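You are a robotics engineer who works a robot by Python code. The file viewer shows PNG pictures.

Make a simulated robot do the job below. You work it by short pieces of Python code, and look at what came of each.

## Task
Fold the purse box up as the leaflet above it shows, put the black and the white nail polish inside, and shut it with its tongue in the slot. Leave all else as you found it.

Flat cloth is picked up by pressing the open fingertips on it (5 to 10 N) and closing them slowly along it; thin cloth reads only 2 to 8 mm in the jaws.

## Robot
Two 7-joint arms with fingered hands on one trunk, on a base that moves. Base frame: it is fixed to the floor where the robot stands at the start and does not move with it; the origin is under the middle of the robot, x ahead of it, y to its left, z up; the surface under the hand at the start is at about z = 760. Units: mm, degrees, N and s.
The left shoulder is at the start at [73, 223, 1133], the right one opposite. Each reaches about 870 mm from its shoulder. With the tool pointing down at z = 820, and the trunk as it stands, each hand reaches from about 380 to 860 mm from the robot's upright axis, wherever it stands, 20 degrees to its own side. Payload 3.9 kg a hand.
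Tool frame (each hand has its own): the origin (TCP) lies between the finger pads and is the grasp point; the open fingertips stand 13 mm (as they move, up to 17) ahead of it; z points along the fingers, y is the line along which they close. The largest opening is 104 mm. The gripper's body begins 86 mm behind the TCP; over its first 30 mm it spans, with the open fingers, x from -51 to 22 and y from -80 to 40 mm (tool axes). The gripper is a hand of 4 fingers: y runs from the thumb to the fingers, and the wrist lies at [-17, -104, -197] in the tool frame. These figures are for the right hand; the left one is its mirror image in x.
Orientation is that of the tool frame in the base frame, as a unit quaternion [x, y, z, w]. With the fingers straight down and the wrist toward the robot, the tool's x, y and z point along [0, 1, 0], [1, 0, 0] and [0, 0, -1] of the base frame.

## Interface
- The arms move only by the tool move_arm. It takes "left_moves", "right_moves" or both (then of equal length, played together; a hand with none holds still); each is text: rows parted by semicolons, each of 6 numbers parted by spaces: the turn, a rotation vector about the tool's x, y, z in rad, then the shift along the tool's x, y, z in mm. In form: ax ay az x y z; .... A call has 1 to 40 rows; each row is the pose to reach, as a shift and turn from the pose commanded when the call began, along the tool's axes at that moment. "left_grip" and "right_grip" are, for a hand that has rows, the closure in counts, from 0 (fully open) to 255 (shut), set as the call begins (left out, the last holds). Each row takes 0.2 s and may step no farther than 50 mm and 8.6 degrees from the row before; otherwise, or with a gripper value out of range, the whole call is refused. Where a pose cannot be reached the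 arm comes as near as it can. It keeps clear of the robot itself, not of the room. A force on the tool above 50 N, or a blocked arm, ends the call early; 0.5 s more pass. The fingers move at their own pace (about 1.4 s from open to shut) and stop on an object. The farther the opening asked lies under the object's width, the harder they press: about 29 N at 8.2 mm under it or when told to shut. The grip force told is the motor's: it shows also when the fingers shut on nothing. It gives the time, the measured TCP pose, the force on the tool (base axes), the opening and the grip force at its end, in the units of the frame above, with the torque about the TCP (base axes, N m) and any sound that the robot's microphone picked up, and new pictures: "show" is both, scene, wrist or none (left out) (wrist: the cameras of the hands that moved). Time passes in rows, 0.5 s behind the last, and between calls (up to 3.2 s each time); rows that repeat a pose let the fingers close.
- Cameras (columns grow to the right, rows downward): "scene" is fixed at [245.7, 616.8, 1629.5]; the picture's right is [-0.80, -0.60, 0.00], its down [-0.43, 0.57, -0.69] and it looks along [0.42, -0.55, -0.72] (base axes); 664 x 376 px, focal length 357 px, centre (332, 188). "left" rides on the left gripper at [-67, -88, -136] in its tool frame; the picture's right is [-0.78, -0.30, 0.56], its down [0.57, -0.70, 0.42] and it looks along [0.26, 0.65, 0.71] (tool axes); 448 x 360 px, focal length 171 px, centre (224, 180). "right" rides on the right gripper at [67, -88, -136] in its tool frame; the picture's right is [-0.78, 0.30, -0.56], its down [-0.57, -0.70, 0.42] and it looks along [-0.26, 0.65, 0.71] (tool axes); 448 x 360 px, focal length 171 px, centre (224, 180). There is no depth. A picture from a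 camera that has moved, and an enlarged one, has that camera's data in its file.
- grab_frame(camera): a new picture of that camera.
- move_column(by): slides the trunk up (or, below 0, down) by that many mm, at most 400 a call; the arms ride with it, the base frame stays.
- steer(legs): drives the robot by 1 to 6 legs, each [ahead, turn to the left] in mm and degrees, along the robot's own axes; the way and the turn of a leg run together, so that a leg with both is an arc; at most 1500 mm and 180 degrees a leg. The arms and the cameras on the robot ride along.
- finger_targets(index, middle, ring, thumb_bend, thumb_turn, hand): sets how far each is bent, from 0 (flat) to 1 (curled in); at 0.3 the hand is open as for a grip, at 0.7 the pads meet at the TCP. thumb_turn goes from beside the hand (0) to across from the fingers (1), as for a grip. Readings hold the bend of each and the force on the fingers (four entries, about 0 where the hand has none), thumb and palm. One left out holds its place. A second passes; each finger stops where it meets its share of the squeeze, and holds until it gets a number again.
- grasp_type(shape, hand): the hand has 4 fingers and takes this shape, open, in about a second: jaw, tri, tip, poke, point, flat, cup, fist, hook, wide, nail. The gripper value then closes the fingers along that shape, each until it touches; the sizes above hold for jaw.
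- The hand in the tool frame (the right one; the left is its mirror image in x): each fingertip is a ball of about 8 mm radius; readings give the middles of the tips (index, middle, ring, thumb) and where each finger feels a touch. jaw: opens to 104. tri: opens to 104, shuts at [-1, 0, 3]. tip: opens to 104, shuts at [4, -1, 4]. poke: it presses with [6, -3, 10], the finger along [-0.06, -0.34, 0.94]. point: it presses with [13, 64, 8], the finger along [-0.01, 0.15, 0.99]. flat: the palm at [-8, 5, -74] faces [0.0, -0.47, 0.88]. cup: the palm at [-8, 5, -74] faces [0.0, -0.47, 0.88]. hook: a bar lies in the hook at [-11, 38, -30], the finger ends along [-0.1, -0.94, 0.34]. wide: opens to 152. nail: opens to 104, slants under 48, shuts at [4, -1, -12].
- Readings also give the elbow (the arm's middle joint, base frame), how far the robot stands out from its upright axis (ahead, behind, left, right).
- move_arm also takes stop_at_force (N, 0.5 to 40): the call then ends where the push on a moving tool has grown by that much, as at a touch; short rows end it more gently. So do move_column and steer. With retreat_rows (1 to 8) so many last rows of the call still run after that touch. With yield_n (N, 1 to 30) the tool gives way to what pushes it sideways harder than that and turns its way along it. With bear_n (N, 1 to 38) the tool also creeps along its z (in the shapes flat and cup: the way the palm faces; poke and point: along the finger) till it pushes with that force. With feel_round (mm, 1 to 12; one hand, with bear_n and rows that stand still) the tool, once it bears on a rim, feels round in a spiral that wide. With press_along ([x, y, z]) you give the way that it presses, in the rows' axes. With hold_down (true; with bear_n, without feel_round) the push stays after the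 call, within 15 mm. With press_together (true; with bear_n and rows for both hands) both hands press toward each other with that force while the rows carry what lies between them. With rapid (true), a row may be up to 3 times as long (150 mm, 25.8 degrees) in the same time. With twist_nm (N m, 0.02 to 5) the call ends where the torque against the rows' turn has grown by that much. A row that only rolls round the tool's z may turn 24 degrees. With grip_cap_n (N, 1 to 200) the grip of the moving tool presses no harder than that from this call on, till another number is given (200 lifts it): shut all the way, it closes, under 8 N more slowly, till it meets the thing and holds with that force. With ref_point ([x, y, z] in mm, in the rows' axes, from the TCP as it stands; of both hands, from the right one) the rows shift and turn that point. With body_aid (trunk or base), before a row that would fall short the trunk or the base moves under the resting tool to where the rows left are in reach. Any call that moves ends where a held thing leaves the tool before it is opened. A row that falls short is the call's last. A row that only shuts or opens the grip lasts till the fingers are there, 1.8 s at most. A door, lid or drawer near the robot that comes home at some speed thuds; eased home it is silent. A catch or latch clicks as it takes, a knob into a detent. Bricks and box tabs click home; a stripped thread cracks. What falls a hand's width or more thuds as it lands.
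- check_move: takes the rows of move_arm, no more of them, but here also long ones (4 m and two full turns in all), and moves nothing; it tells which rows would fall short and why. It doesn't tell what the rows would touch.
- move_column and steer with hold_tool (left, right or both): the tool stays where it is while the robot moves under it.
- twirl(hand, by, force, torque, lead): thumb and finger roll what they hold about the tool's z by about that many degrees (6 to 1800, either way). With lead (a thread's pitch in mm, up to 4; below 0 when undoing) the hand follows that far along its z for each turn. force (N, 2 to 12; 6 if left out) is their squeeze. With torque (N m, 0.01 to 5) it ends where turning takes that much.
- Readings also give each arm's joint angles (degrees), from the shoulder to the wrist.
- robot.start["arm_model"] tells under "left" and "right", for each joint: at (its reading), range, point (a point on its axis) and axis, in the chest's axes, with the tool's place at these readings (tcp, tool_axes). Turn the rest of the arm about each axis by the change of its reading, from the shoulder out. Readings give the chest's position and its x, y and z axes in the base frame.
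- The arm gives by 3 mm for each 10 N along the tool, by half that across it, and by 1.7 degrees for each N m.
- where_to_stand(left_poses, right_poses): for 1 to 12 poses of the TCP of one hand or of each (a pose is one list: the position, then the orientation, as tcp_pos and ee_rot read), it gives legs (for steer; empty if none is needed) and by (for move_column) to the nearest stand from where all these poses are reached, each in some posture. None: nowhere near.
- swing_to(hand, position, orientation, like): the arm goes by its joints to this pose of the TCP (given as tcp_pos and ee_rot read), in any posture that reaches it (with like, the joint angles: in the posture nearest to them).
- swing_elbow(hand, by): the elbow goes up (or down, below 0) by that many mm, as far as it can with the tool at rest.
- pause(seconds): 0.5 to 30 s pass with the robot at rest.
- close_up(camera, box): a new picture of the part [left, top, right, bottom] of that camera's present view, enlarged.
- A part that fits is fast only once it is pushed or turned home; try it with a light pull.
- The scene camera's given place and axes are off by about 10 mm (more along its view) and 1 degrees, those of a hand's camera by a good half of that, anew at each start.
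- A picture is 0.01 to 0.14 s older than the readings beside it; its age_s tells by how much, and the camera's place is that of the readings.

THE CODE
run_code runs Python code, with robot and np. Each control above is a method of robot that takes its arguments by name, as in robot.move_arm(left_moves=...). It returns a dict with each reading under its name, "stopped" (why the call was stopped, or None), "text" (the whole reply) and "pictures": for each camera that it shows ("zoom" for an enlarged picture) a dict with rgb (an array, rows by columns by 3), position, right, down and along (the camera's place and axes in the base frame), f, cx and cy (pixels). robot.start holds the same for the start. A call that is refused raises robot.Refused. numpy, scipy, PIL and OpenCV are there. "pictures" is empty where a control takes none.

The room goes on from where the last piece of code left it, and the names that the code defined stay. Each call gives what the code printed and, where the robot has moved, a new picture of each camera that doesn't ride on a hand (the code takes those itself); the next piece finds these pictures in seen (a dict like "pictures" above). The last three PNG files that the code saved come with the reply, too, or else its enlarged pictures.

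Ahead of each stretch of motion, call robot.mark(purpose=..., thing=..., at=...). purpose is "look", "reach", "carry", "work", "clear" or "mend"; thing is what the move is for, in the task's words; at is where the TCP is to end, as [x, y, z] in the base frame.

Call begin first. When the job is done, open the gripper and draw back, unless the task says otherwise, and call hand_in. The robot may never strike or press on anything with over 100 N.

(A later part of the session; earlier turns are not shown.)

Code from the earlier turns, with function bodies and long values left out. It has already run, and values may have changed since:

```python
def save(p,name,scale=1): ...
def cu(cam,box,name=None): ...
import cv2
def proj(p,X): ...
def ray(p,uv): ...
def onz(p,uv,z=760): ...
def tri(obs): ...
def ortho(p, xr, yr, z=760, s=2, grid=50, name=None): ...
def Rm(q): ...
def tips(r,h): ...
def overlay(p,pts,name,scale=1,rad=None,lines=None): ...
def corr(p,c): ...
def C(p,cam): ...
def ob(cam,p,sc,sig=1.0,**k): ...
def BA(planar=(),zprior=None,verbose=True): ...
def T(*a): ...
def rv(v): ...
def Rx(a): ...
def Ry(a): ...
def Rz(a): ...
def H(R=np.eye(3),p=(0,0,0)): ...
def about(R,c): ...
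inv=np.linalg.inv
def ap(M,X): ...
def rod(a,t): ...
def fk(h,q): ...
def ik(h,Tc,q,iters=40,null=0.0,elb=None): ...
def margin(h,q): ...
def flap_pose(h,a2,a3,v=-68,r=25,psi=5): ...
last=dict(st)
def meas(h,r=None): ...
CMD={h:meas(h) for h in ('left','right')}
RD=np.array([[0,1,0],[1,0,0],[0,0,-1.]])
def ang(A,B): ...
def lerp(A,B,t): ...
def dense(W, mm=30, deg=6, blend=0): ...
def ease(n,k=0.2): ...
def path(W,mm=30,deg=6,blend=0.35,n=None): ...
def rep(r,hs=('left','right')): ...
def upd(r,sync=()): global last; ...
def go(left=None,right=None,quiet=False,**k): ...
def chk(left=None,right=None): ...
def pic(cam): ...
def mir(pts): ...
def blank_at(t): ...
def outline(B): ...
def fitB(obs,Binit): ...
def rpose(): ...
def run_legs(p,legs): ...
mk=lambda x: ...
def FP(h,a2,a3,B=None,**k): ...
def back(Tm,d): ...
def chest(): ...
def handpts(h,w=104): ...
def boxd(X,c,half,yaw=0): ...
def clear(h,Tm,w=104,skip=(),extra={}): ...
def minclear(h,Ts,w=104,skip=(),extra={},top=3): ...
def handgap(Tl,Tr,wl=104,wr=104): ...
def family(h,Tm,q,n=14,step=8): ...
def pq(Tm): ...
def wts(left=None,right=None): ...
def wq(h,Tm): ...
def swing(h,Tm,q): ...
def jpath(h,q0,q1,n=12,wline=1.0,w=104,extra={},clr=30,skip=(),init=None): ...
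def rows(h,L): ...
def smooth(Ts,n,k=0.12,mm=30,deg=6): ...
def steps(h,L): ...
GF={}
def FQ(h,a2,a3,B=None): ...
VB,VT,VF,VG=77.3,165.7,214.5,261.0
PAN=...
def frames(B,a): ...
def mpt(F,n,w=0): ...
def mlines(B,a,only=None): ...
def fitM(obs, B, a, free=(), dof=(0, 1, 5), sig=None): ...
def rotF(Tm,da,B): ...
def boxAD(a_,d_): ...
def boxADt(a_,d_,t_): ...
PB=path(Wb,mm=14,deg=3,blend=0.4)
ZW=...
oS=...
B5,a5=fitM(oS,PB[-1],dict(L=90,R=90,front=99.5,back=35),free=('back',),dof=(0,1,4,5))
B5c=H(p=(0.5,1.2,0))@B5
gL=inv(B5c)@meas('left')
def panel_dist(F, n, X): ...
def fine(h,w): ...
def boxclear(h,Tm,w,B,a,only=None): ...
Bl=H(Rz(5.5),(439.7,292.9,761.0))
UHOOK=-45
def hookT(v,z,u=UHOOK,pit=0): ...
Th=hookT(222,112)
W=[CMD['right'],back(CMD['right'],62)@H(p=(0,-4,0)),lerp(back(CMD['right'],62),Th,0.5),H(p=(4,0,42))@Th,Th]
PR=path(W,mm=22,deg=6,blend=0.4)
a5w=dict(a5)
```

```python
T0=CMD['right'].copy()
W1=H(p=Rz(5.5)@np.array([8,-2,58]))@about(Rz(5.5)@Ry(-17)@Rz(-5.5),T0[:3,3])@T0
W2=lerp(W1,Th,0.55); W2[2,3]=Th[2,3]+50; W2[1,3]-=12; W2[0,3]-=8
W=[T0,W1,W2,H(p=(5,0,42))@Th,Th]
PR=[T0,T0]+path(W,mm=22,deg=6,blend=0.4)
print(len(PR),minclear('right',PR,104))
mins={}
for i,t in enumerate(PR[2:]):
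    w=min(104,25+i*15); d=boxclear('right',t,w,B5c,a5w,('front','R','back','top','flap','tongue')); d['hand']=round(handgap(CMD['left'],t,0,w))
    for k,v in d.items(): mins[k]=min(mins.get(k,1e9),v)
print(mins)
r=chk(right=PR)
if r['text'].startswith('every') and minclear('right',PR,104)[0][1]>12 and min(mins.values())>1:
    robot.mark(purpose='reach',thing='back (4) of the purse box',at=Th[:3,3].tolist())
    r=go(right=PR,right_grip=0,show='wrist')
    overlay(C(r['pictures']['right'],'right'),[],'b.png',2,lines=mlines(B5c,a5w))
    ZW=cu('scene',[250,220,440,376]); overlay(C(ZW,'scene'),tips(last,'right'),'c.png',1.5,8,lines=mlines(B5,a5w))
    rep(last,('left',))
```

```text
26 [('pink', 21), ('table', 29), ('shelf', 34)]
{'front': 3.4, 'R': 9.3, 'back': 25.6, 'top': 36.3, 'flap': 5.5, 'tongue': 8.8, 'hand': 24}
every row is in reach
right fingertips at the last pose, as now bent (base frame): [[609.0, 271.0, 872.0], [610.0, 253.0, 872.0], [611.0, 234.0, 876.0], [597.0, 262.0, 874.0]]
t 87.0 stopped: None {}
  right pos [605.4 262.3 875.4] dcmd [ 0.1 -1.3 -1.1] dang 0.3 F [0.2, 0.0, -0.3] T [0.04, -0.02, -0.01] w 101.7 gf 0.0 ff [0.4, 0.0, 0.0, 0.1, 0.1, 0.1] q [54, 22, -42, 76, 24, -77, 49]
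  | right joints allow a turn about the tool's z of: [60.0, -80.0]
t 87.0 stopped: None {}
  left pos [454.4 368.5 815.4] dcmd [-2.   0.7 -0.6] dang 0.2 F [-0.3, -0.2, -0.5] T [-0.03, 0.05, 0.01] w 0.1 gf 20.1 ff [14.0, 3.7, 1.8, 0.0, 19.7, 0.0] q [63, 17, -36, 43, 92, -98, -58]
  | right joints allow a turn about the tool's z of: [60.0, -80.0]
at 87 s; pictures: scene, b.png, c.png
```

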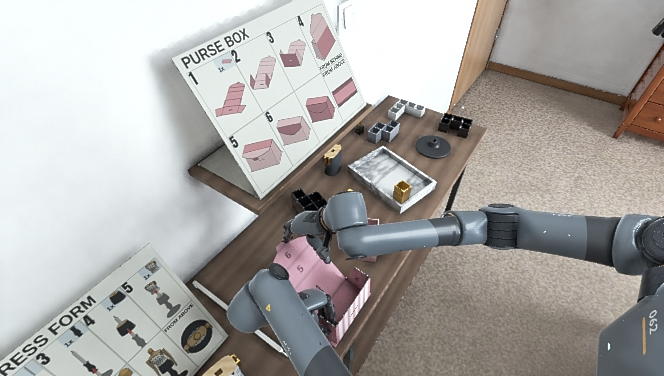

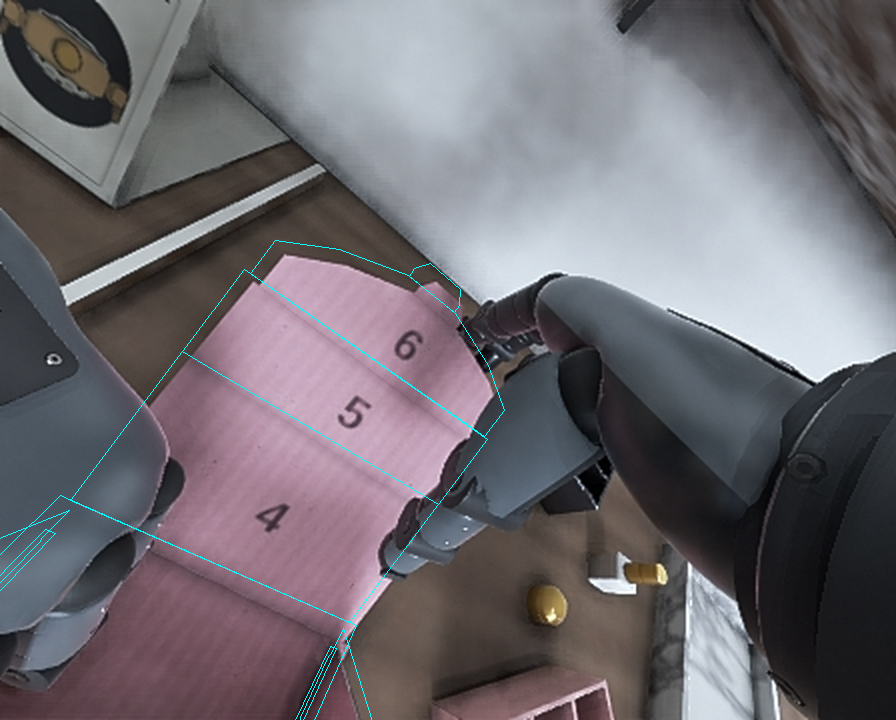

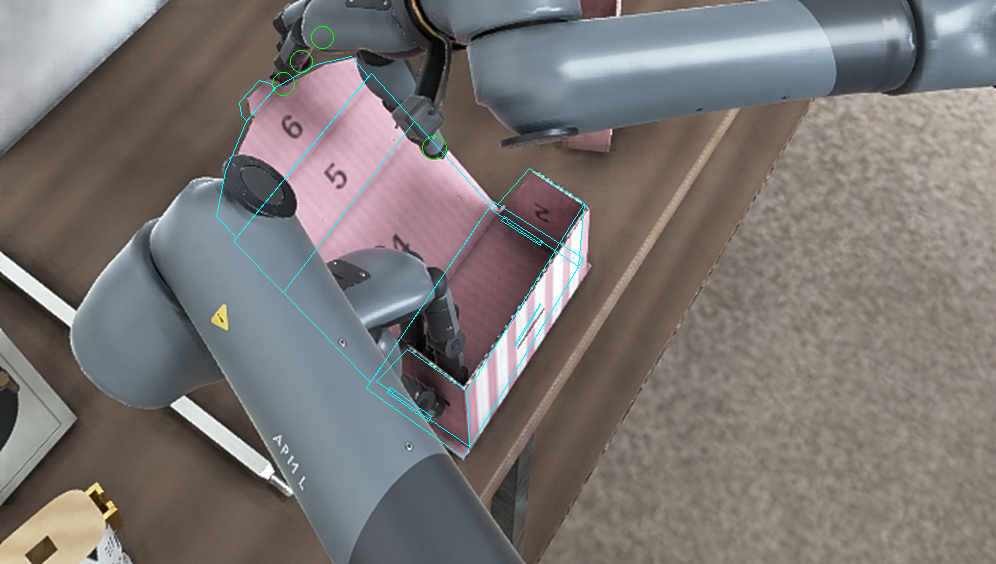

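```python
RF=pic('right'); LF=pic('left')
ZY=cu('right',[190,125,280,215]); save(ZY,'a.png',2)
ZX=cu('scene',[265,205,345,260]); save(ZX,'b.png',1.5)
save(LF,'c.png',2)
print(last['right_touch'] if 'right_touch' in last else None)
oS=[(C(ZW,'scene'),1.5,dict(cRt=(588,207),cLt=(465,386),bFL=(466,456),bFR=(591,265)))]
oR=[(C(RF,'right'),2,dict(p6L=(285,256),p5L=(251,283),tgL=(433,282),tgLb=(414,293),p6L2=(350,266),bBR=(347,647)))]
B6,a6=fitM(oS+oR,B5,dict(L=90,R=90,front=99.5,back=35,top=0),free=('back','top'),dof=(0,1,2,3,4,5))
print(ap(inv(frames(B6,a6)['flap']),tips(last,'right')))
```

```text
[[14.1, 46.1, -11.8], None, None, None]
pose [432.7 293.9 766.4] rpy [ 1.3 -5.1  3.5] {'L': 90.0, 'R': 90.0, 'front': 99.5, 'back': 41.3, 'top': -12.9} res [ 0.6 -1.6 -0.3  0.4 -0.3  2.7  1.5  0.5  0.3 -0.6  0.4 -0.8  0.7  0.9 -0.1  0.4 -1.1  0.1  1.7 -1.3]
[[261.7 -26.6 -19.9]
 [263.1 -49.4 -20.9]
 [264.2 -73.1 -18.5]
 [163.  -42.3  46.9]]
at 87 s; pictures: a.png, b.png, c.png
```

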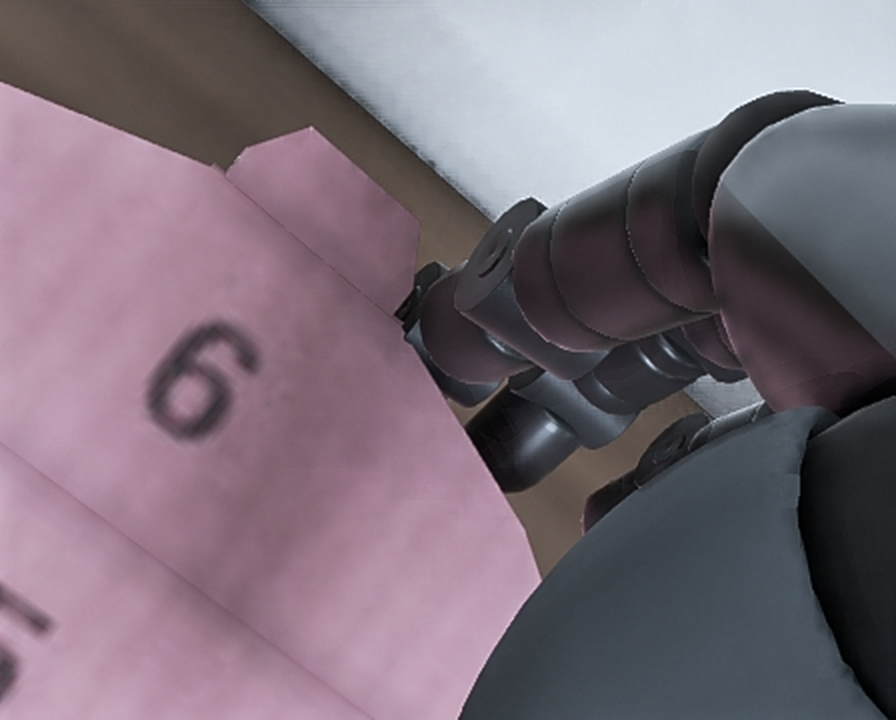

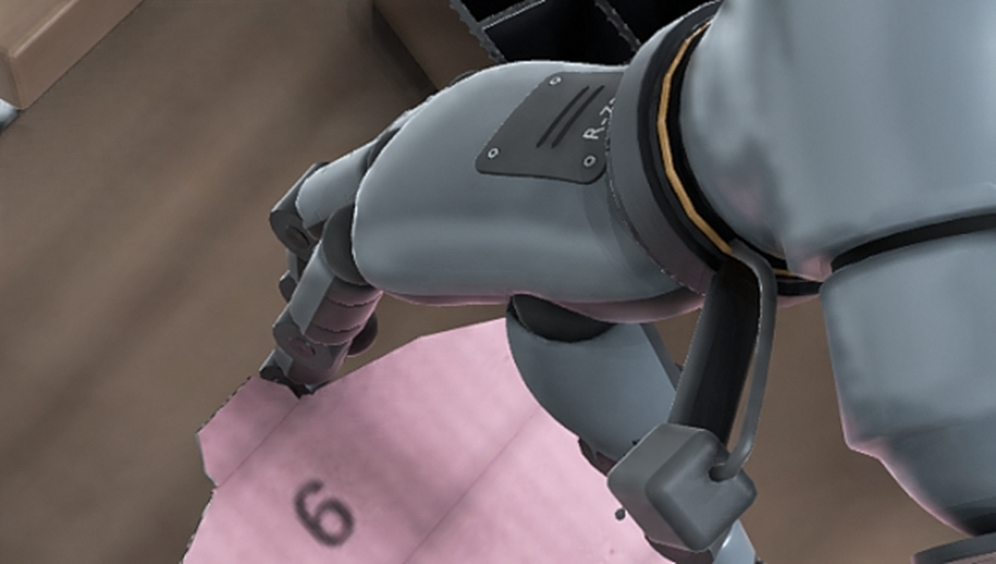

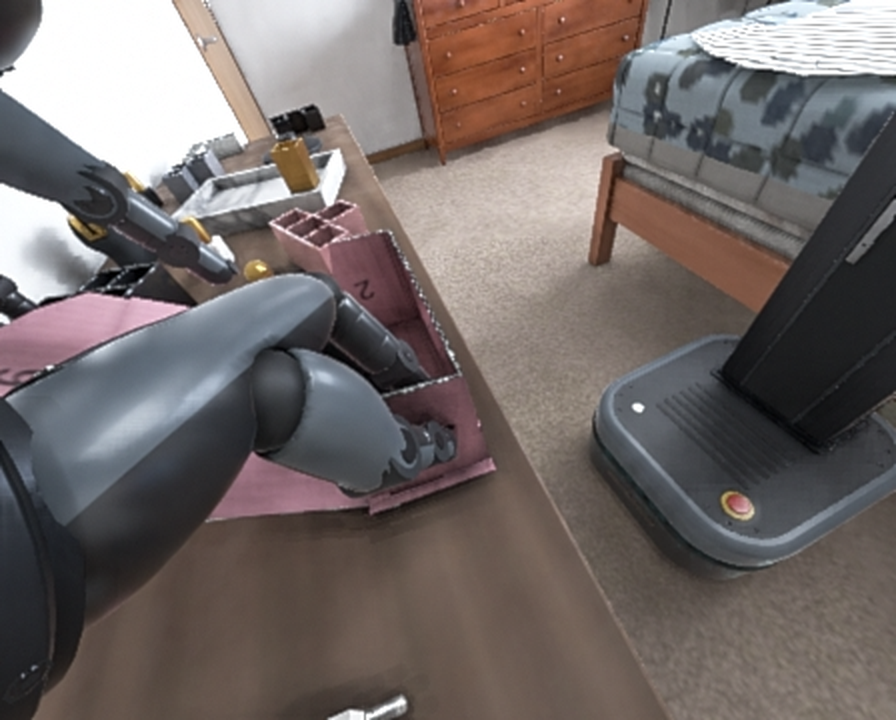

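```python
oL=[(C(LF,'left'),2,dict(bFL=(496,467),bBL=(371,513),cLt=(459,374),cRt=(391,232)))]
B6,a6=fitM(oS+oR+oL,B5,dict(L=90,R=90,front=99.5,back=35,top=0),free=('back','top'),dof=(0,1,2,3,4,5))
gL=inv(B6)@meas('left'); pit0=np.degrees(np.arctan2(-gL[0,2],-gL[2,2])); print(gL[:3,3],pit0)
Bl=H(Rz(5.0),(441,293,761.0))
gL2=about(Ry(-(pit0-11)),gL[:3,3])@gL
TL2=H(p=(0,0,-1.5))@Bl@gL2
cp=np.array([14,46,-12.]); c0=ap(inv(Bl),ap(CMD['right'],cp)); print('contact',c0)
lam0=np.degrees(np.arctan2(c0[2],c0[0]-VB)); s0=np.hypot(c0[2],c0[0]-VB); print(lam0,s0)
N=22; E=ease(N); PR=[];PL=[]
for e in E:
    lam=np.radians(lam0+(96-lam0)*e); s=s0+(174-s0)*e
    c=np.array([VB+s*np.cos(lam),c0[1],s*np.sin(lam)]); PR.append(H(p=Bl[:3,:3]@(c-c0))@CMD['right'])
    k=min(1,e/0.5); PL.append(lerp(CMD['left'],TL2,k*k*(3-2*k)))
print(min(handgap(a,b,0,104) for a,b in zip(PL,PR)),minclear('right',PR),minclear('left',PL,0))
r=chk(left=PL,right=PR)
if r['text'].startswith('every'):
    robot.mark(purpose='work',thing='back (4) of the purse box: fold up',at=PR[-1][:3,3].tolist())
    r=go(left=PL+PL[-1:]*2,right=PR+PR[-1:]*2,show='wrist')
    for h in GF: print(last.get(h+'_touch'),last[h+'_mean force'])
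    a=dict(L=90,R=90,front=99.5,back=87,top=15)
    overlay(C(r['pictures']['left'],'left'),[],'a.png',2,lines=mlines(Bl,a)); overlay(C(r['pictures']['right'],'right'),[],'b.png',2,lines=mlines(Bl,a))
    ZW=cu('scene',[250,220,440,376]); overlay(C(ZW,'scene'),[],'c.png',1.5,8,lines=mlines(Bl,a))
```

```text
pose [433.2 293.1 763.6] rpy [ 1.1 -5.7  3.6] {'L': 90.0, 'R': 90.0, 'front': 99.5, 'back': 39.1, 'top': -7.6} res [ 1.2 -0.5  0.6  1.5 -0.1  2.9  1.3  0.8  0.1  0.1  0.6  0.2  1.4  0.9  0.2  0.7 -1.2  0.4  2.  -1.9  0.   0.9 -0.4  1.8  0.5 -0.8 -2.7 -1.7]
[30.9 74.9 47.6] 30.84603395531843
contact [207.  -29.2 127.5]
44.51901645936152 181.84516274143138
57.66206046670608 [('shelf', 58), ('leaflet', 81), ('blackorg', 98)] [('table', 29), ('leaf2', 55), ('stand', 63)]
every row is in reach
left fingertips at the last pose, as now bent (base frame): [[458.0, 366.0, 804.0], [475.0, 366.0, 801.0], [495.0, 367.0, 800.0], [464.0, 379.0, 803.0]]
right fingertips at the last pose, as now bent (base frame): [[515.0, 268.0, 919.0], [518.0, 245.0, 918.0], [520.0, 221.0, 921.0], [398.0, 244.0, 921.0]]
t 92.3 stopped: None {}
  left pos [464.  369.4 809.7] dcmd [-1.3 -0.9  2.6] dang 1.5 F [-6.5, 0.0, 8.1] T [0.23, -0.41, -0.4] w 0.1 gf 20.1 ff [10.7, 4.8, 6.6, 0.1, 24.1, 7.0] q [53, 25, -35, 66, 86, -88, -57]
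  right pos [458.8 248.5 924.9] dcmd [ 0.8 -2.2  2.9] dang 0.6 F [5.5, -1.9, 2.9] T [0.02, -0.2, -0.2] w 100.9 gf 0.1 ff [6.7, 0.1, 0.0, 0.0, 0.0, 0.0] q [40, 30, -40, 115, 20, -99, 59]
  | left joints allow a turn about the tool's z of: [20.0, -120.0] | right joints allow a turn about the tool's z of: [30.0, -230.0]
[[-6.2, -2.7, 3.7], [11.8, -0.7, 3.9], [30.5, 1.9, 1.2], [-1.3, -3.8, 3.0]] [-6.35, -0.1, 8.52]
[[12.8, 46.6, 6.8], None, None, None] [5.82, -1.24, 3.55]
at 92 s; pictures: scene, a.png, b.png, c.png
```

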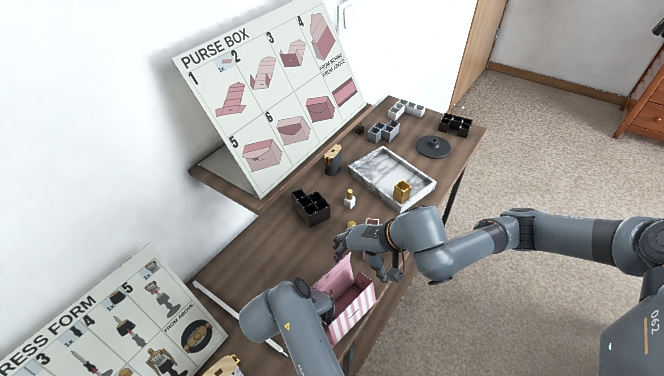

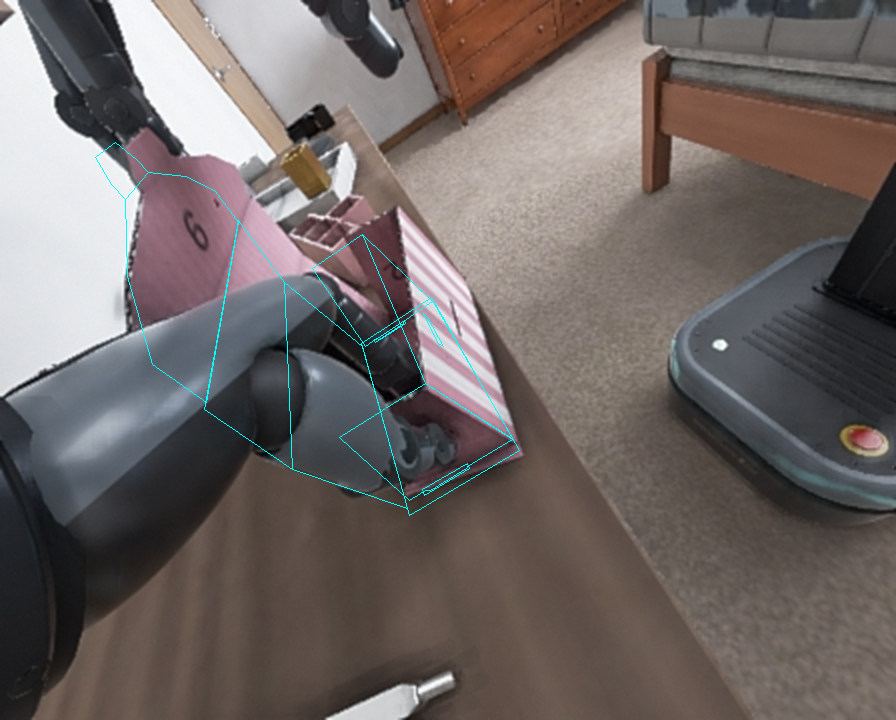

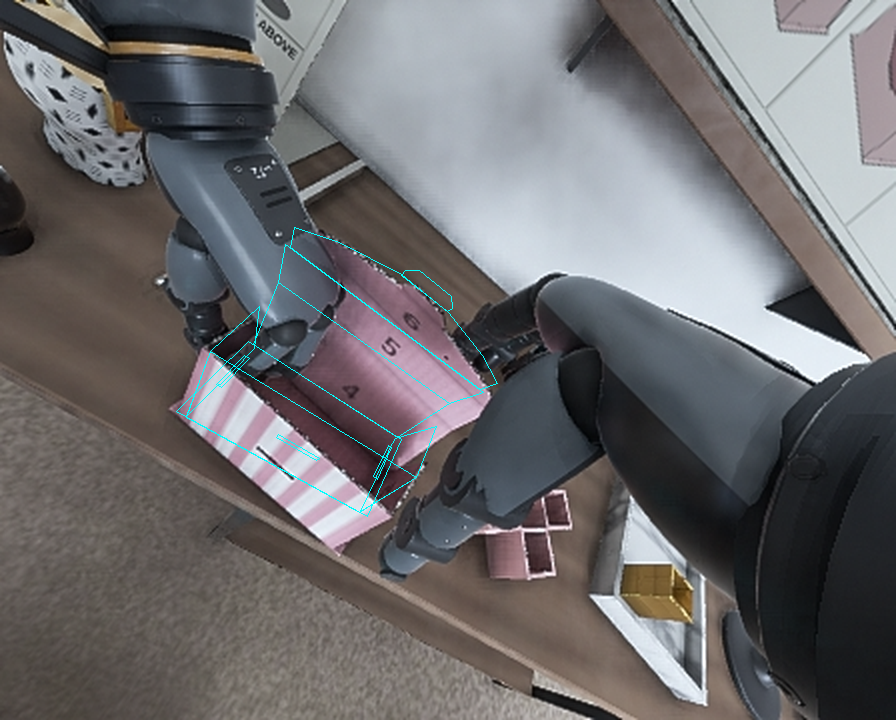

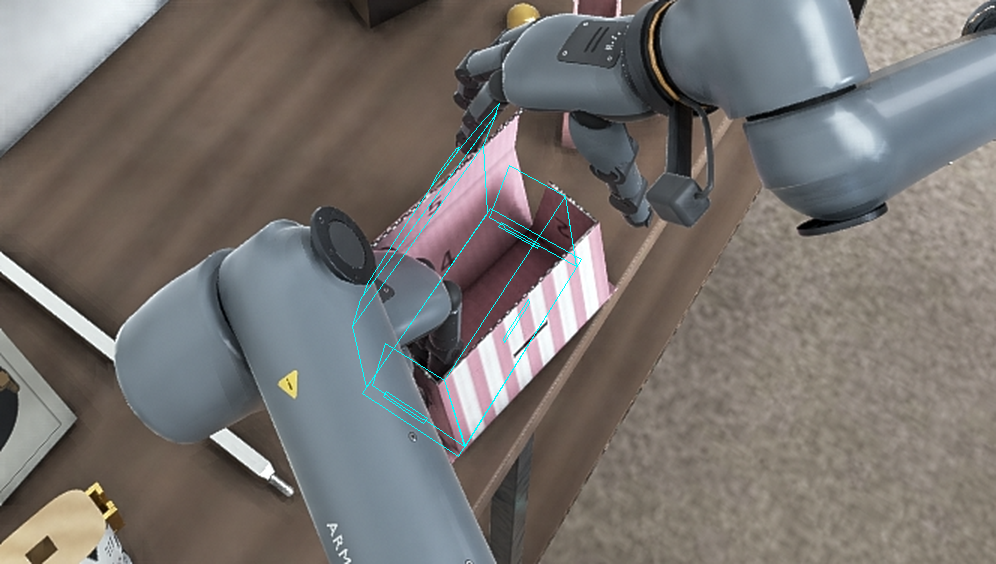

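```python
RF=pic('right'); LF=pic('left')
ZY=cu('right',[75,100,260,290]); save(ZY,'a.png',2)
ZX=cu('left',[50,50,275,260]); save(ZX,'b.png',2)
ZW=cu('scene',[300,245,390,345]); save(ZW,'c.png',2)
```

```text
at 92 s; pictures: a.png, b.png, c.png
```

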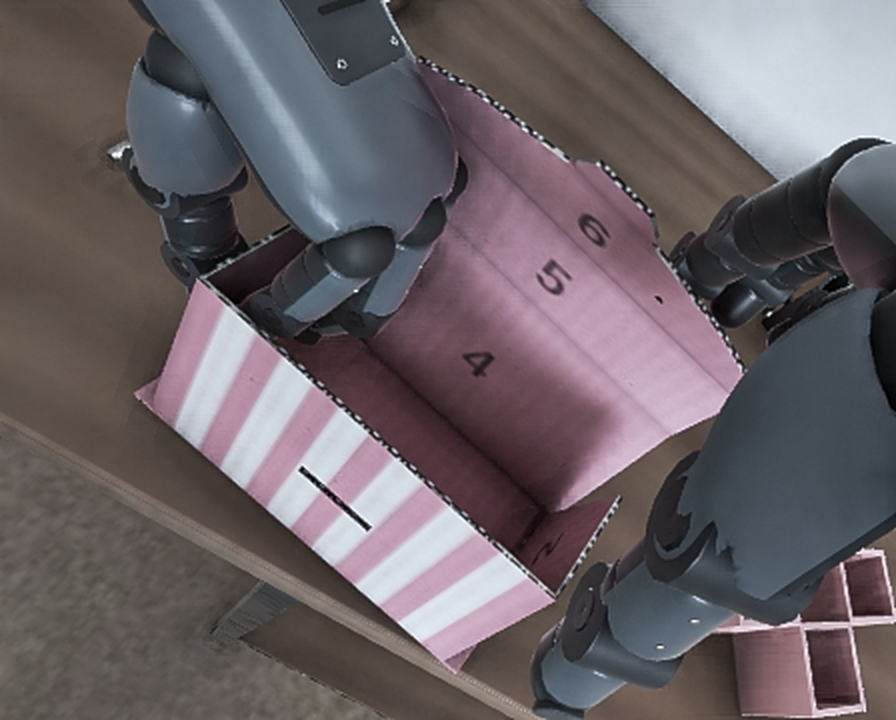

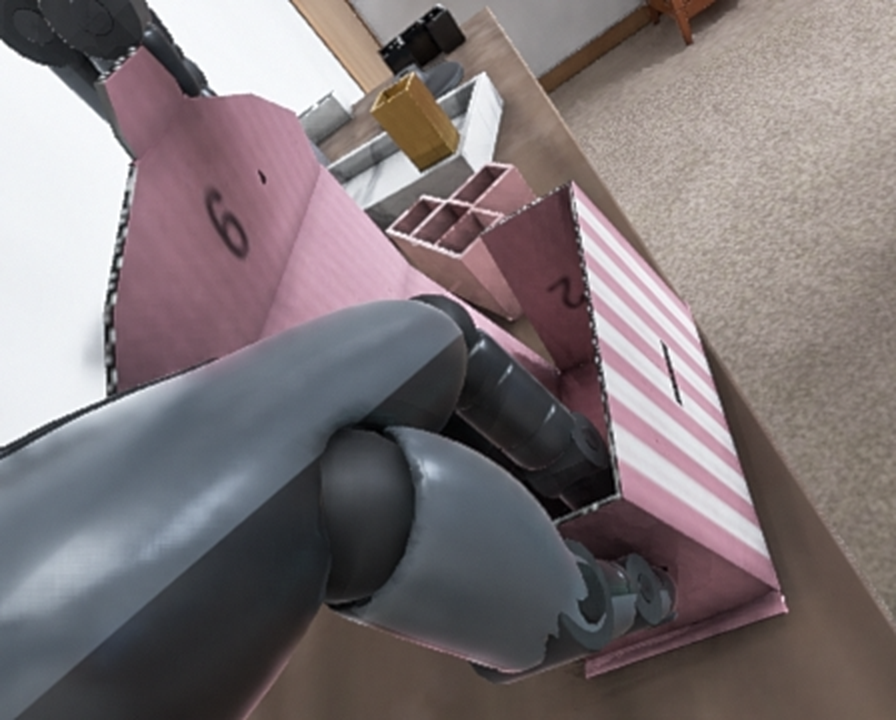

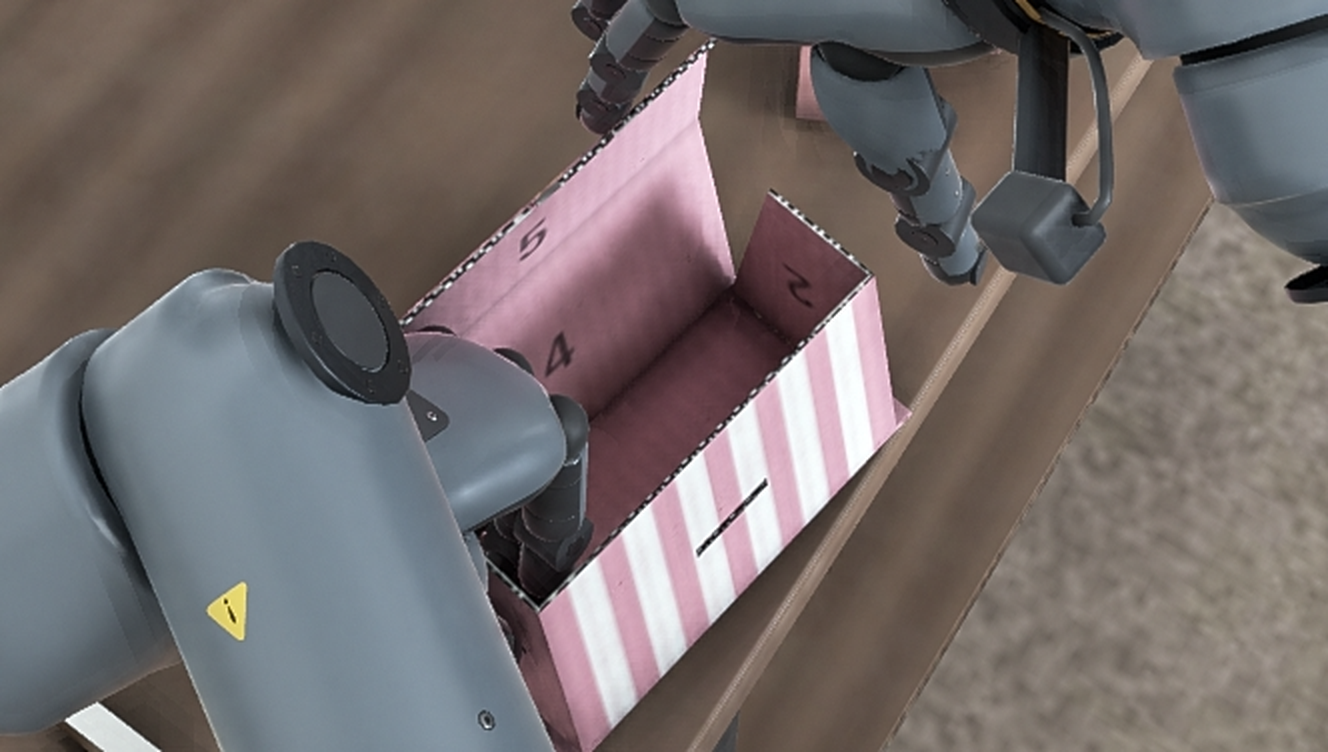

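```python
oR=[(C(ZY,'right'),2,dict(cLt=(201,277),cRt=(555,598),fRot=(620,497),bFL=(135,395),bFR=(457,673),p4R=(668,436),tgL=(600,163),tgR=(654,214),tgLb=(572,162),s3_b=(301,466,-.9),s3_d=(371,524,-.9)))]
oL=[(C(ZX,'left'),2,dict(cLt=(619,497),cRt=(571,182),fRot=(484,234),bFL=(786,613),bBL=(588,677),bFR=(688,304),tgL=(102,79),tgR=(138,45),tgLb=(134,160),tgRb=(186,96),p6R2=(252,94),p6R=(296,113),p5R=(322,168)))]
oS=[(C(ZW,'scene'),2,dict(cLt=(538,607),cRt=(872,274),fRot=(771,191),bFR=(911,413),p4R=(699,118)))]
B7,a7=fitM(oS+oR+oL,Bl,dict(L=90,R=90,front=99.5,back=80,top=20,flap=10,tongue=0),free=('back','top','flap','R','front','tongue'),dof=(0,1,2,3,4,5))
overlay(C(ZY,'right'),[],'a.png',2,lines=mlines(B7,a7)); overlay(C(ZX,'left'),[],'b.png',2,lines=mlines(B7,a7))
```

```text
pose [423.2 298.8 764.7] rpy [-1.6  0.5 -7.2] {'L': 90.0, 'R': 90.1, 'front': 100.6, 'back': 78.3, 'top': 17.2, 'flap': 19.9, 'tongue': -2.1} res [ 1.1  1.6  1.4  0.4  0.9  0.4  1.4  0.4  0.7  0.6 -0.2 -0.8  1.1 -0.1  0.9 -0.3 -0.4 -1.1  0.1 -0.1  1.2 -0.4 -0.3 -1.2  0.6  0.7  0.7  0.1  0.4 -0.5  0.6
  1.   0.2  0.5 -0.2  0.6 -1.3  1.4  0.4  0.2 -0.4  1.6 -0.3 -0.2 -0.2  1.1  0.8  0.3  0.5 -0.1  0.2  0.2 -0.4 -0.7 -0.4 -0.3  0.4 -0.5]
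at 92 s; pictures: a.png, b.png
```

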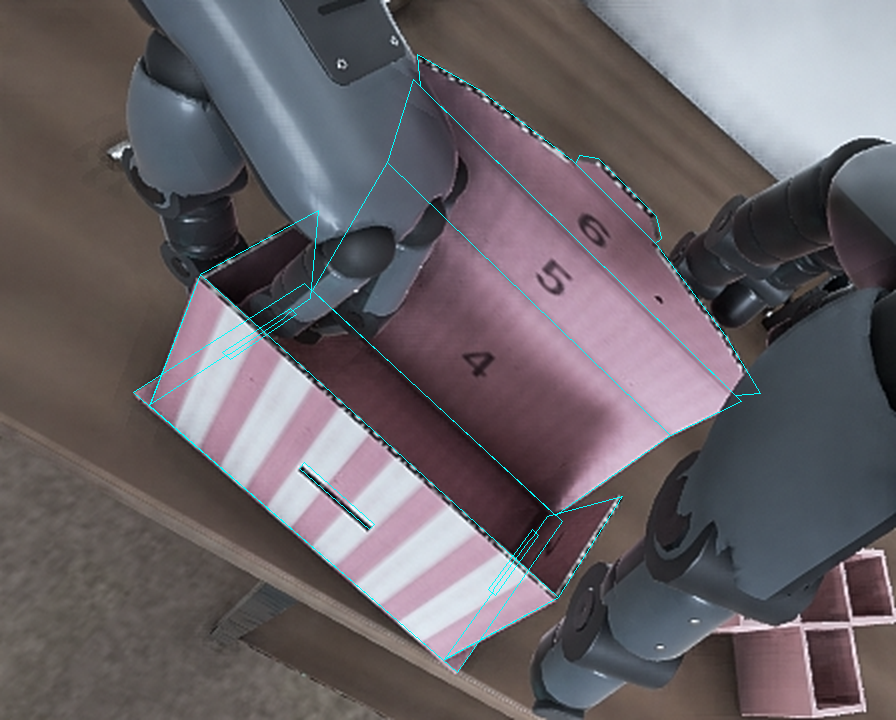

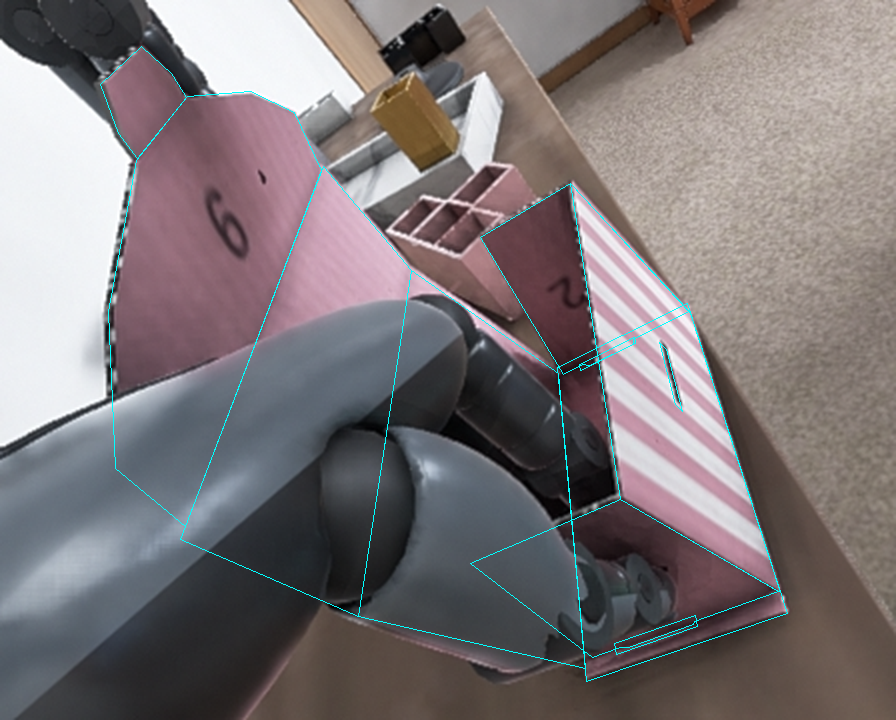

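```python
c1=ap(inv(Bl),ap(CMD['right'],cp)); lam1=np.degrees(np.arctan2(c1[2],c1[0]-VB)); s1=np.hypot(c1[2],c1[0]-VB)
PR=[]
for e in ease(11):
    lam=np.radians(lam1+(52-lam1)*e); s=s1+(178-s1)*e
    c=np.array([VB+s*np.cos(lam),c1[1],s*np.sin(lam)]); PR.append(H(p=Bl[:3,:3]@(c-c1))@CMD['right'])
robot.mark(purpose='work',thing='back (4) of the purse box: ease off, prop the lid',at=PR[-1][:3,3].tolist())
r=go(right=PR+PR[-1:]*2)
rep(last,('left',))
for h in GF: print(last.get(h+'_touch'),last[h+'_mean force'])
RF=pic('right'); LF=pic('left'); save(RF,'a.png',2); save(LF,'b.png',2)
ZW=cu('scene',[260,220,400,360]); save(ZW,'c.png',2)
```

```text
t 95.2 stopped: None {}
  right pos [585.5 261.7 887.3] dcmd [ 0.2 -0.2 -2. ] dang 0.3 F [0.2, 0.0, 0.1] T [0.03, 0.0, -0.05] w 102.9 gf 0.1 ff [0.6, 0.0, 0.0, 0.1, 0.0, 0.0] q [51, 24, -41, 82, 24, -80, 50]
  | right joints allow a turn about the tool's z of: [60.0, -90.0]
t 95.2 stopped: None {}
  left pos [466.7 370.5 811. ] dcmd [1.4 0.2 3.9] dang 0.4 F [-0.7, 1.4, 7.5] T [0.0, 0.09, 0.0] w 0.1 gf 20.0 ff [11.8, 3.7, 2.2, 0.1, 19.3, 0.1] q [53, 24, -35, 66, 87, -88, -56]
  | right joints allow a turn about the tool's z of: [60.0, -90.0]
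[[-7.4, -0.7, 3.5], [11.0, -1.5, 2.9], [30.6, -1.3, 0.1], [-1.2, -2.8, 3.6]] [-0.41, 1.62, 7.19]
[[18.1, 43.1, -20.8], None, None, None] [0.24, -0.53, 0.26]
at 95 s; pictures: scene, a.png, b.png, c.png
```

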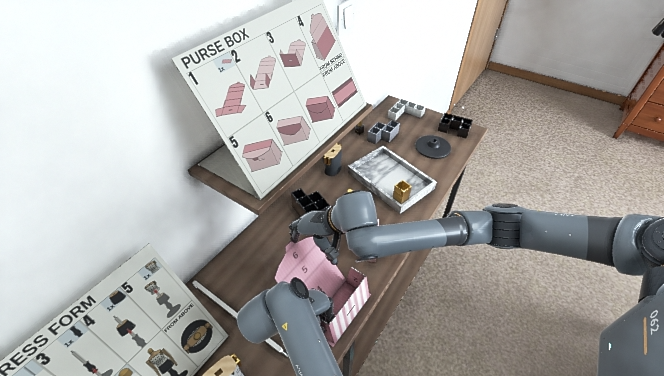

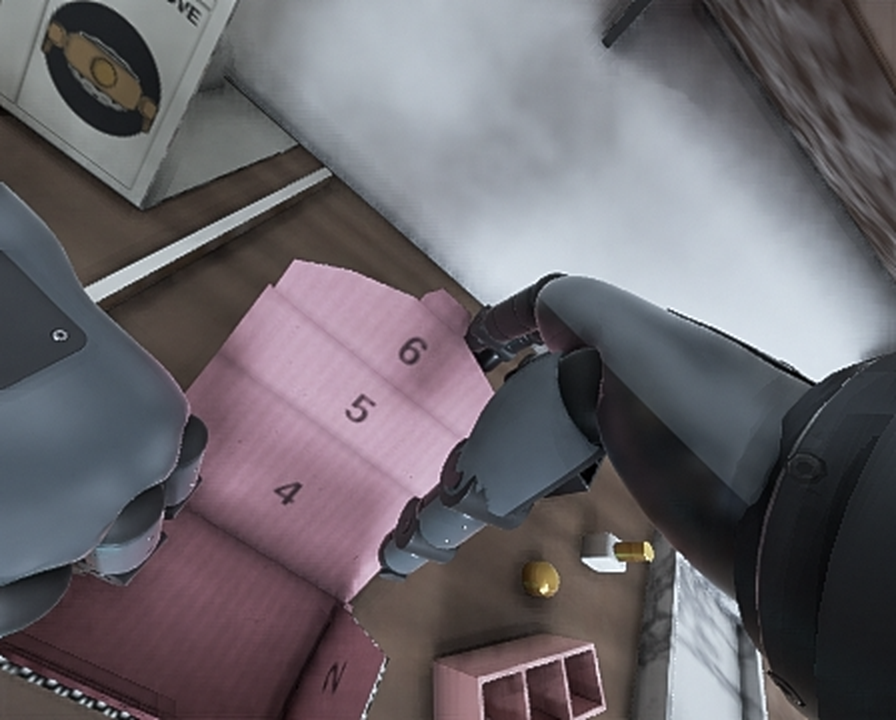

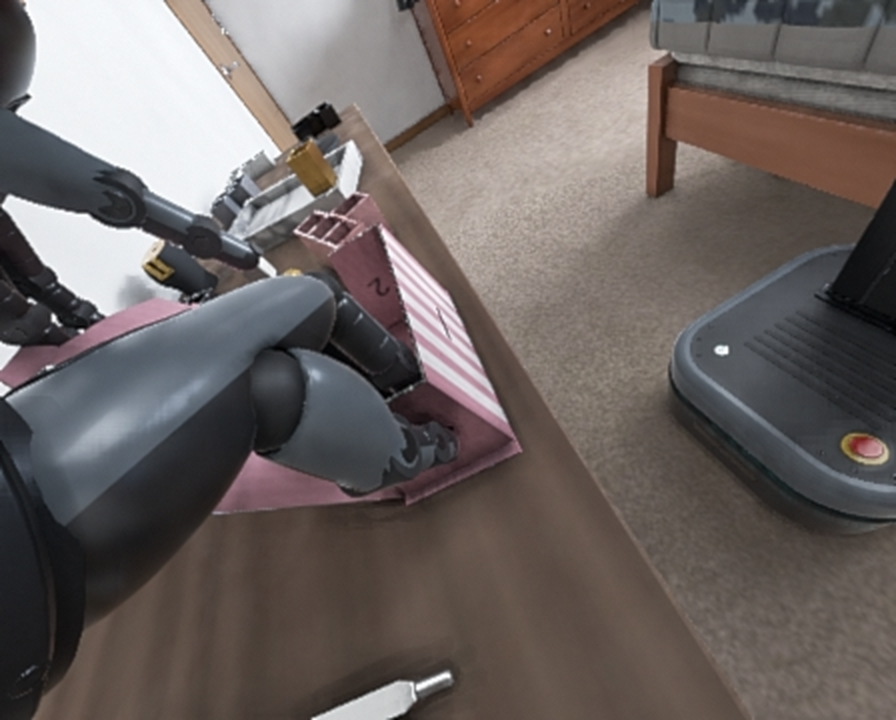

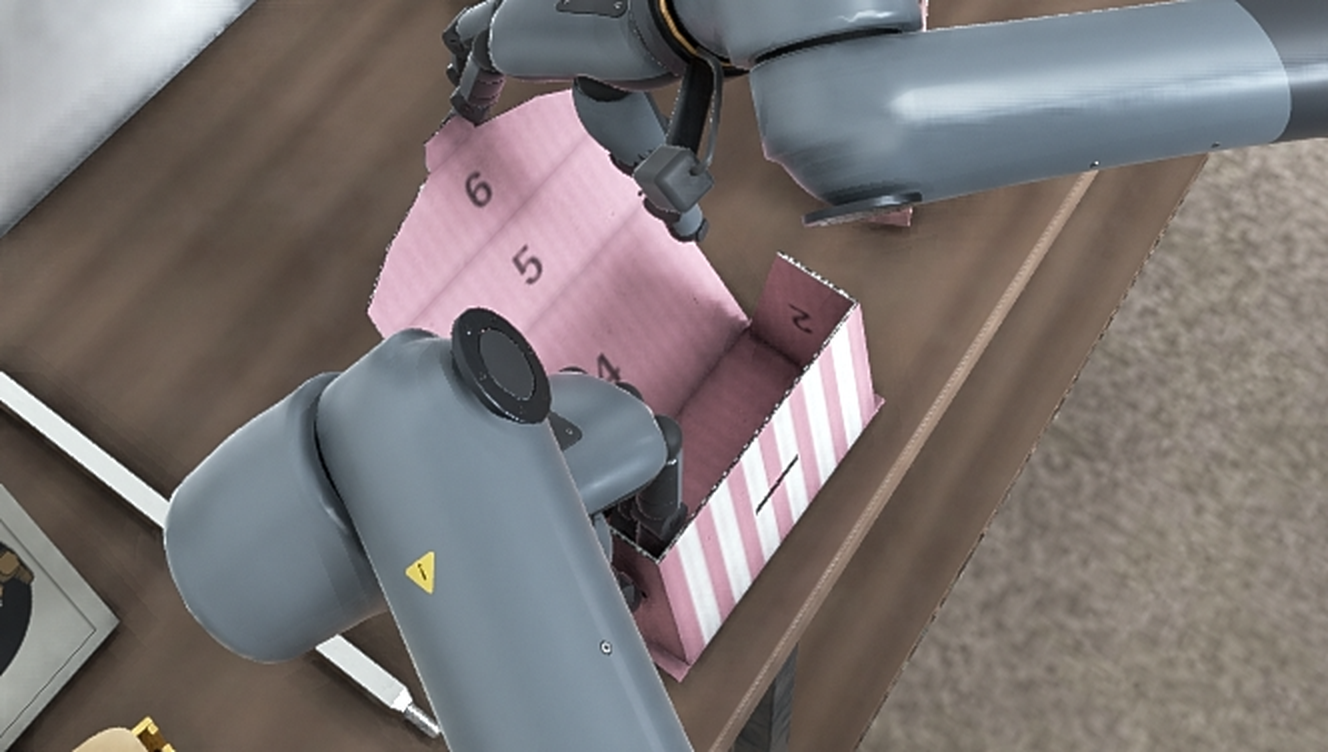

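```python
oS=[(C(ZW,'scene'),2,dict(cLt=(659,561),cRt=(859,304),fRot=(781,253),bFR=(885,401),bFL=(682,682),p6L=(368,311),tgL=(425,145)))]
oR=[(C(RF,'right'),2,dict(p6L=(295,260),p5L=(269,284),tgL=(443,289),tgLb=(418,300),p6L2=(354,270),fRot=(387,657)))]
oL=[(C(LF,'left'),2,dict(bFL=(522,451),bBL=(406,504),cLt=(424,381),cRt=(380,224)))]
B8,a8=fitM(oS+oR+oL,Bl,dict(L=90,R=90,front=100,back=50,top=0,flap=0),free=('back','top','flap'),dof=(0,1,2,3,4,5))
def com(a):
    F=frames(np.eye(4),a);m=0;c=np.zeros(3)
    for n,pl in PAN.items():
        M=cv2.moments(np.array(pl,np.float32)); A_=abs(M['m00']); c+=A_*ap(F[n],(M['m10']/M['m00'],M['m01']/M['m00'],0)); m+=A_
    return c/m
print(com(a8),[com(dict(a8,back=l,top=0,flap=0))[0].round(1) for l in (40,45,50,60,70)])
overlay(C(ZW,'scene'),[],'c.png',2,lines=mlines(B8,a8))
```

```text
pose [435.3 295.5 763. ] rpy [0.6 1.  1.2] {'L': 90.0, 'R': 90.0, 'front': 100.0, 'back': 51.4, 'top': -0.0, 'flap': 8.3} res [ 0.7  0.5  0.1 -1.3 -0.6 -0.2  0.2 -0.3  0.4 -0.1 -0.2  1.1  0.1  0.7  0.3 -0.2 -0.   0.7  0.7  0.3  1.6 -0.   0.   0.3  1.5  2.6  0.2  1.3  1.   3.4  0.4
  0.2 -1.9  0.8]
[72.2  0.  45.1] [np.float64(77.9), np.float64(75.6), np.float64(73.2), np.float64(67.7), np.float64(61.7)]
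at 95 s; pictures: c.png
```

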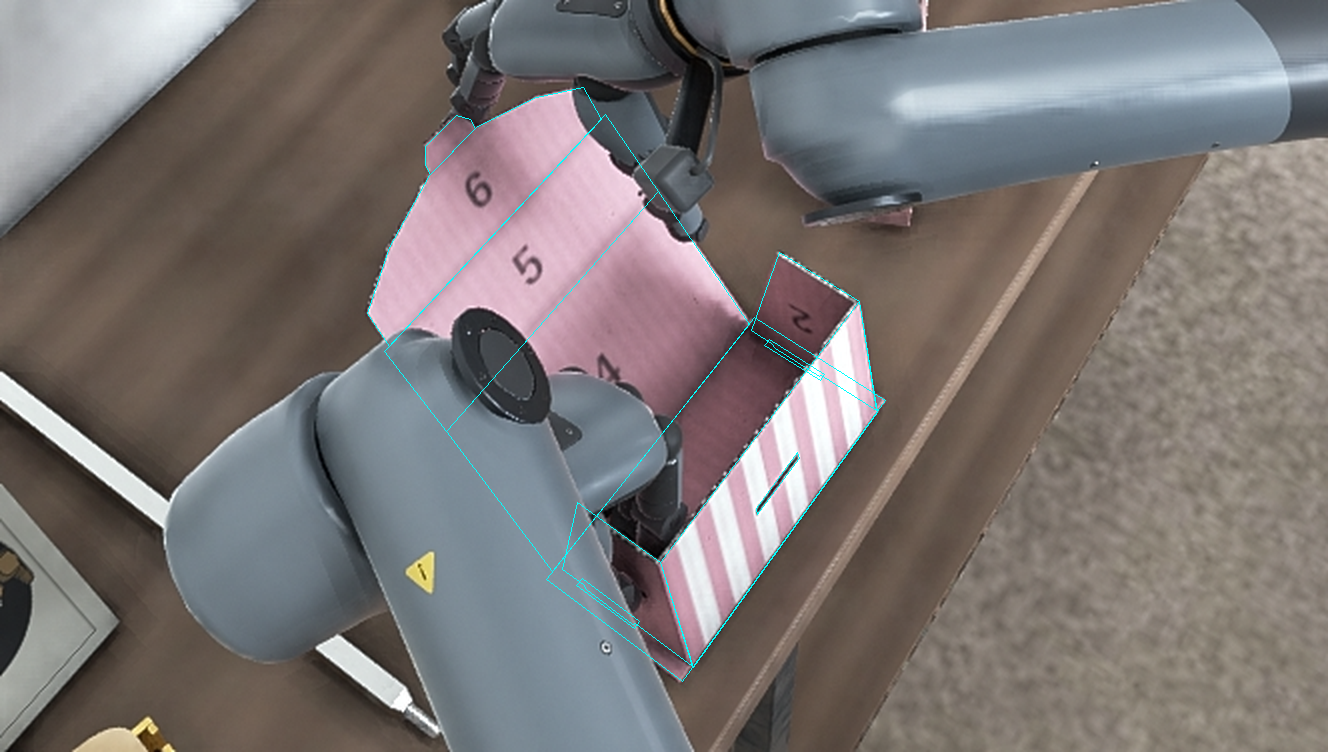

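```python
def handpts(h,w=104):
    s=1 if h=='right' else -1; o=w/2+8; P_=[]; k_=min(1,w/104)
    for x0,x1 in ((14,7+5*k_),(-11,-11),(-35,-30-5*k_)):
        k=np.array([x0,31,-80.]); t=np.array([x1,o,3.5]); m=(k+t)/2+np.array([0,6*(1-k_)+2,0])
        P_+=[(k,13),((k+m)/2,11),(m,11),((m+t)/2,10),(t,9)]
    k=np.array([6,-30,-95.]);t=np.array([0,-o,2.]);m=(k+t)/2+np.array([0,-6,0])
    P_+=[(k,22),((k+m)/2,18),(m,14),((m+t)/2,11),(t,9)]
    P_+=[(np.array([x,y,z]),r) for x,y,z,r in ((0,12,-95,25),(-28,12,-95,24),(-14,-20,-115,37),(-17,-50,-130,40),(-17,-75,-160,48),(-17,-104,-197,58),(67,-88,-136,22),(50,-90,-160,12))]
    return np.array([p*[s,1,1] for p,r in P_]),np.array([r for p,r in P_],float)
B8f=H(Rz(1.2),(435.5,296,761.0))
gL=inv(B8)@meas('left'); pit0=np.degrees(np.arctan2(-gL[0,2],-gL[2,2])); print(gL[:3,3],pit0,gL[:3,1])
def wallpinch(v,z,pit): return H(Ry(pit)@np.array([[1,0,0],[0,-1,0],[0,0,-1.]]),(v,73.5,z))
a0=dict(L=90,R=90,front=100)
for v,z,pit in ((gL[0,3],gL[2,3],pit0),(36,72,-20),(37,74,-28),(36,76,-28),(38,74,-35),(35,77,-35),(38,77,-45)):
    g=wallpinch(v,z,pit)
    lam=[l for l in range(60,101,1) if min(boxclear('left',g,0,np.eye(4),dict(a0,back=l,top=10,flap=3),('back','top','flap')).values())>-1]
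    print((v,z,pit),max(lam),boxclear('left',g,0,np.eye(4),a0,('front',)),ap(g,last['left_fingertips'])[:,[0,2]].tolist().__repr__()[:0],np.round(ap(g,last['left_fingertips'])[:,[0,2]]).tolist())
```

```text
[32.1 74.8 47.8] 9.65807651947243 [ 0. -1.  0.]
(np.float64(32.06993194920108), np.float64(47.839716508297556), np.float64(9.65807651947243)) 77 {'front': 2.1}  [[24.0, 45.0], [43.0, 42.0], [61.0, 42.0], [31.0, 45.0]]
(36, 72, -20) 92 {'front': -3.5}  [[31.0, 65.0], [48.0, 72.0], [64.0, 81.0], [37.0, 69.0]]
(37, 74, -28) 92 {'front': -4.8}  [[33.0, 66.0], [49.0, 76.0], [64.0, 87.0], [38.0, 71.0]]
(36, 76, -28) 93 {'front': -4.8}  [[32.0, 68.0], [48.0, 78.0], [63.0, 89.0], [37.0, 73.0]]
(38, 74, -35) 92 {'front': -7.4}  [[34.0, 66.0], [50.0, 77.0], [63.0, 90.0], [40.0, 71.0]]
(35, 77, -35) 94 {'front': -7.2}  [[31.0, 69.0], [47.0, 80.0], [60.0, 93.0], [37.0, 74.0]]
(38, 77, -45) 93 {'front': -8.4}  [[36.0, 68.0], [49.0, 83.0], [60.0, 97.0], [40.0, 75.0]]
at 95 s; pictures: none, as the robot has not moved
```

```python
c1=ap(inv(Bl),ap(CMD['right'],cp)); lam1=np.degrees(np.arctan2(c1[2],c1[0]-VB)); s1=np.hypot(c1[2],c1[0]-VB)
lam=np.radians(lam1-5); c=np.array([VB+(s1+1)*np.cos(lam),c1[1]-5,(s1+1)*np.sin(lam)]); TRb=H(p=Bl[:3,:3]@(c-c1))@CMD['right']
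g2=wallpinch(37,77.5,-20); g2[1,3]=74.0
TLa=H(p=(0,0,3.5))@CMD['left']
TLm=B8f@wallpinch(37,66,2); TL3=B8f@g2
PL=[TLa,TLa,TLa]+path([TLa,TLm,TL3],mm=8,deg=5)
PR=path([CMD['right'],TRb],n=3)
print([boxclear('left',t,12,B8f,a0,('front',))['front'] for t in PL],minclear('left',PL,12),min(handgap(t,TRb,12,104) for t in PL))
r=chk(left=PL)
robot.mark(purpose='reach',thing='left side wall of the purse box: pinch at its top',at=TL3[:3,3].tolist())
r=go(left=PL,right=PR,left_grip=222,show='wrist')
overlay(C(r['pictures']['left'],'left'),[],'a.png',2,lines=mlines(B8f,a0,('L','front','base')))
ZW=cu('scene',[260,220,400,360]); overlay(C(ZW,'scene'),tips(last,'left'),'c.png',2,8,lines=mlines(B8f,dict(a0,back=45)))
```

```text
[2.4, 2.4, 2.4, 2.1, 2.3, 2.4, 1.5, 0.2, -0.7, -1.2, -1.3] [('table', 33), ('stand', 65), ('rod', 81)] 46.87519455026499
every row is in reach
left fingertips at the last pose, as now bent (base frame): [[466.0, 367.0, 832.0], [482.0, 367.0, 839.0], [499.0, 367.0, 848.0], [471.0, 380.0, 835.0]]
t 97.8 stopped: None {}
  left pos [471.1 370.8 838.2] dcmd [ 0.2  0.  -0.3] dang 0.2 F [0.5, 0.3, -0.4] T [0.02, 0.01, 0.0] w 12.2 gf 0.0 ff [0.0, 0.1, 0.0, 0.0, 0.0, 0.1] q [38, 36, -35, 100, 70, -69, -56]
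  right pos [599.1 258.4 879.3] dcmd [ 0.9  0.4 -0.6] dang 0.3 F [0.2, 0.0, 0.1] T [0.02, 0.0, -0.01] w 101.1 gf 0.1 ff [0.0, 0.1, 0.0, 0.1, 0.1, 0.0] q [52, 23, -41, 79, 24, -78, 49]
  | left joints allow a turn about the tool's z of: [70.0, -110.0] | right joints allow a turn about the tool's z of: [70.0, -90.0]
at 98 s; pictures: scene, a.png, c.png
```

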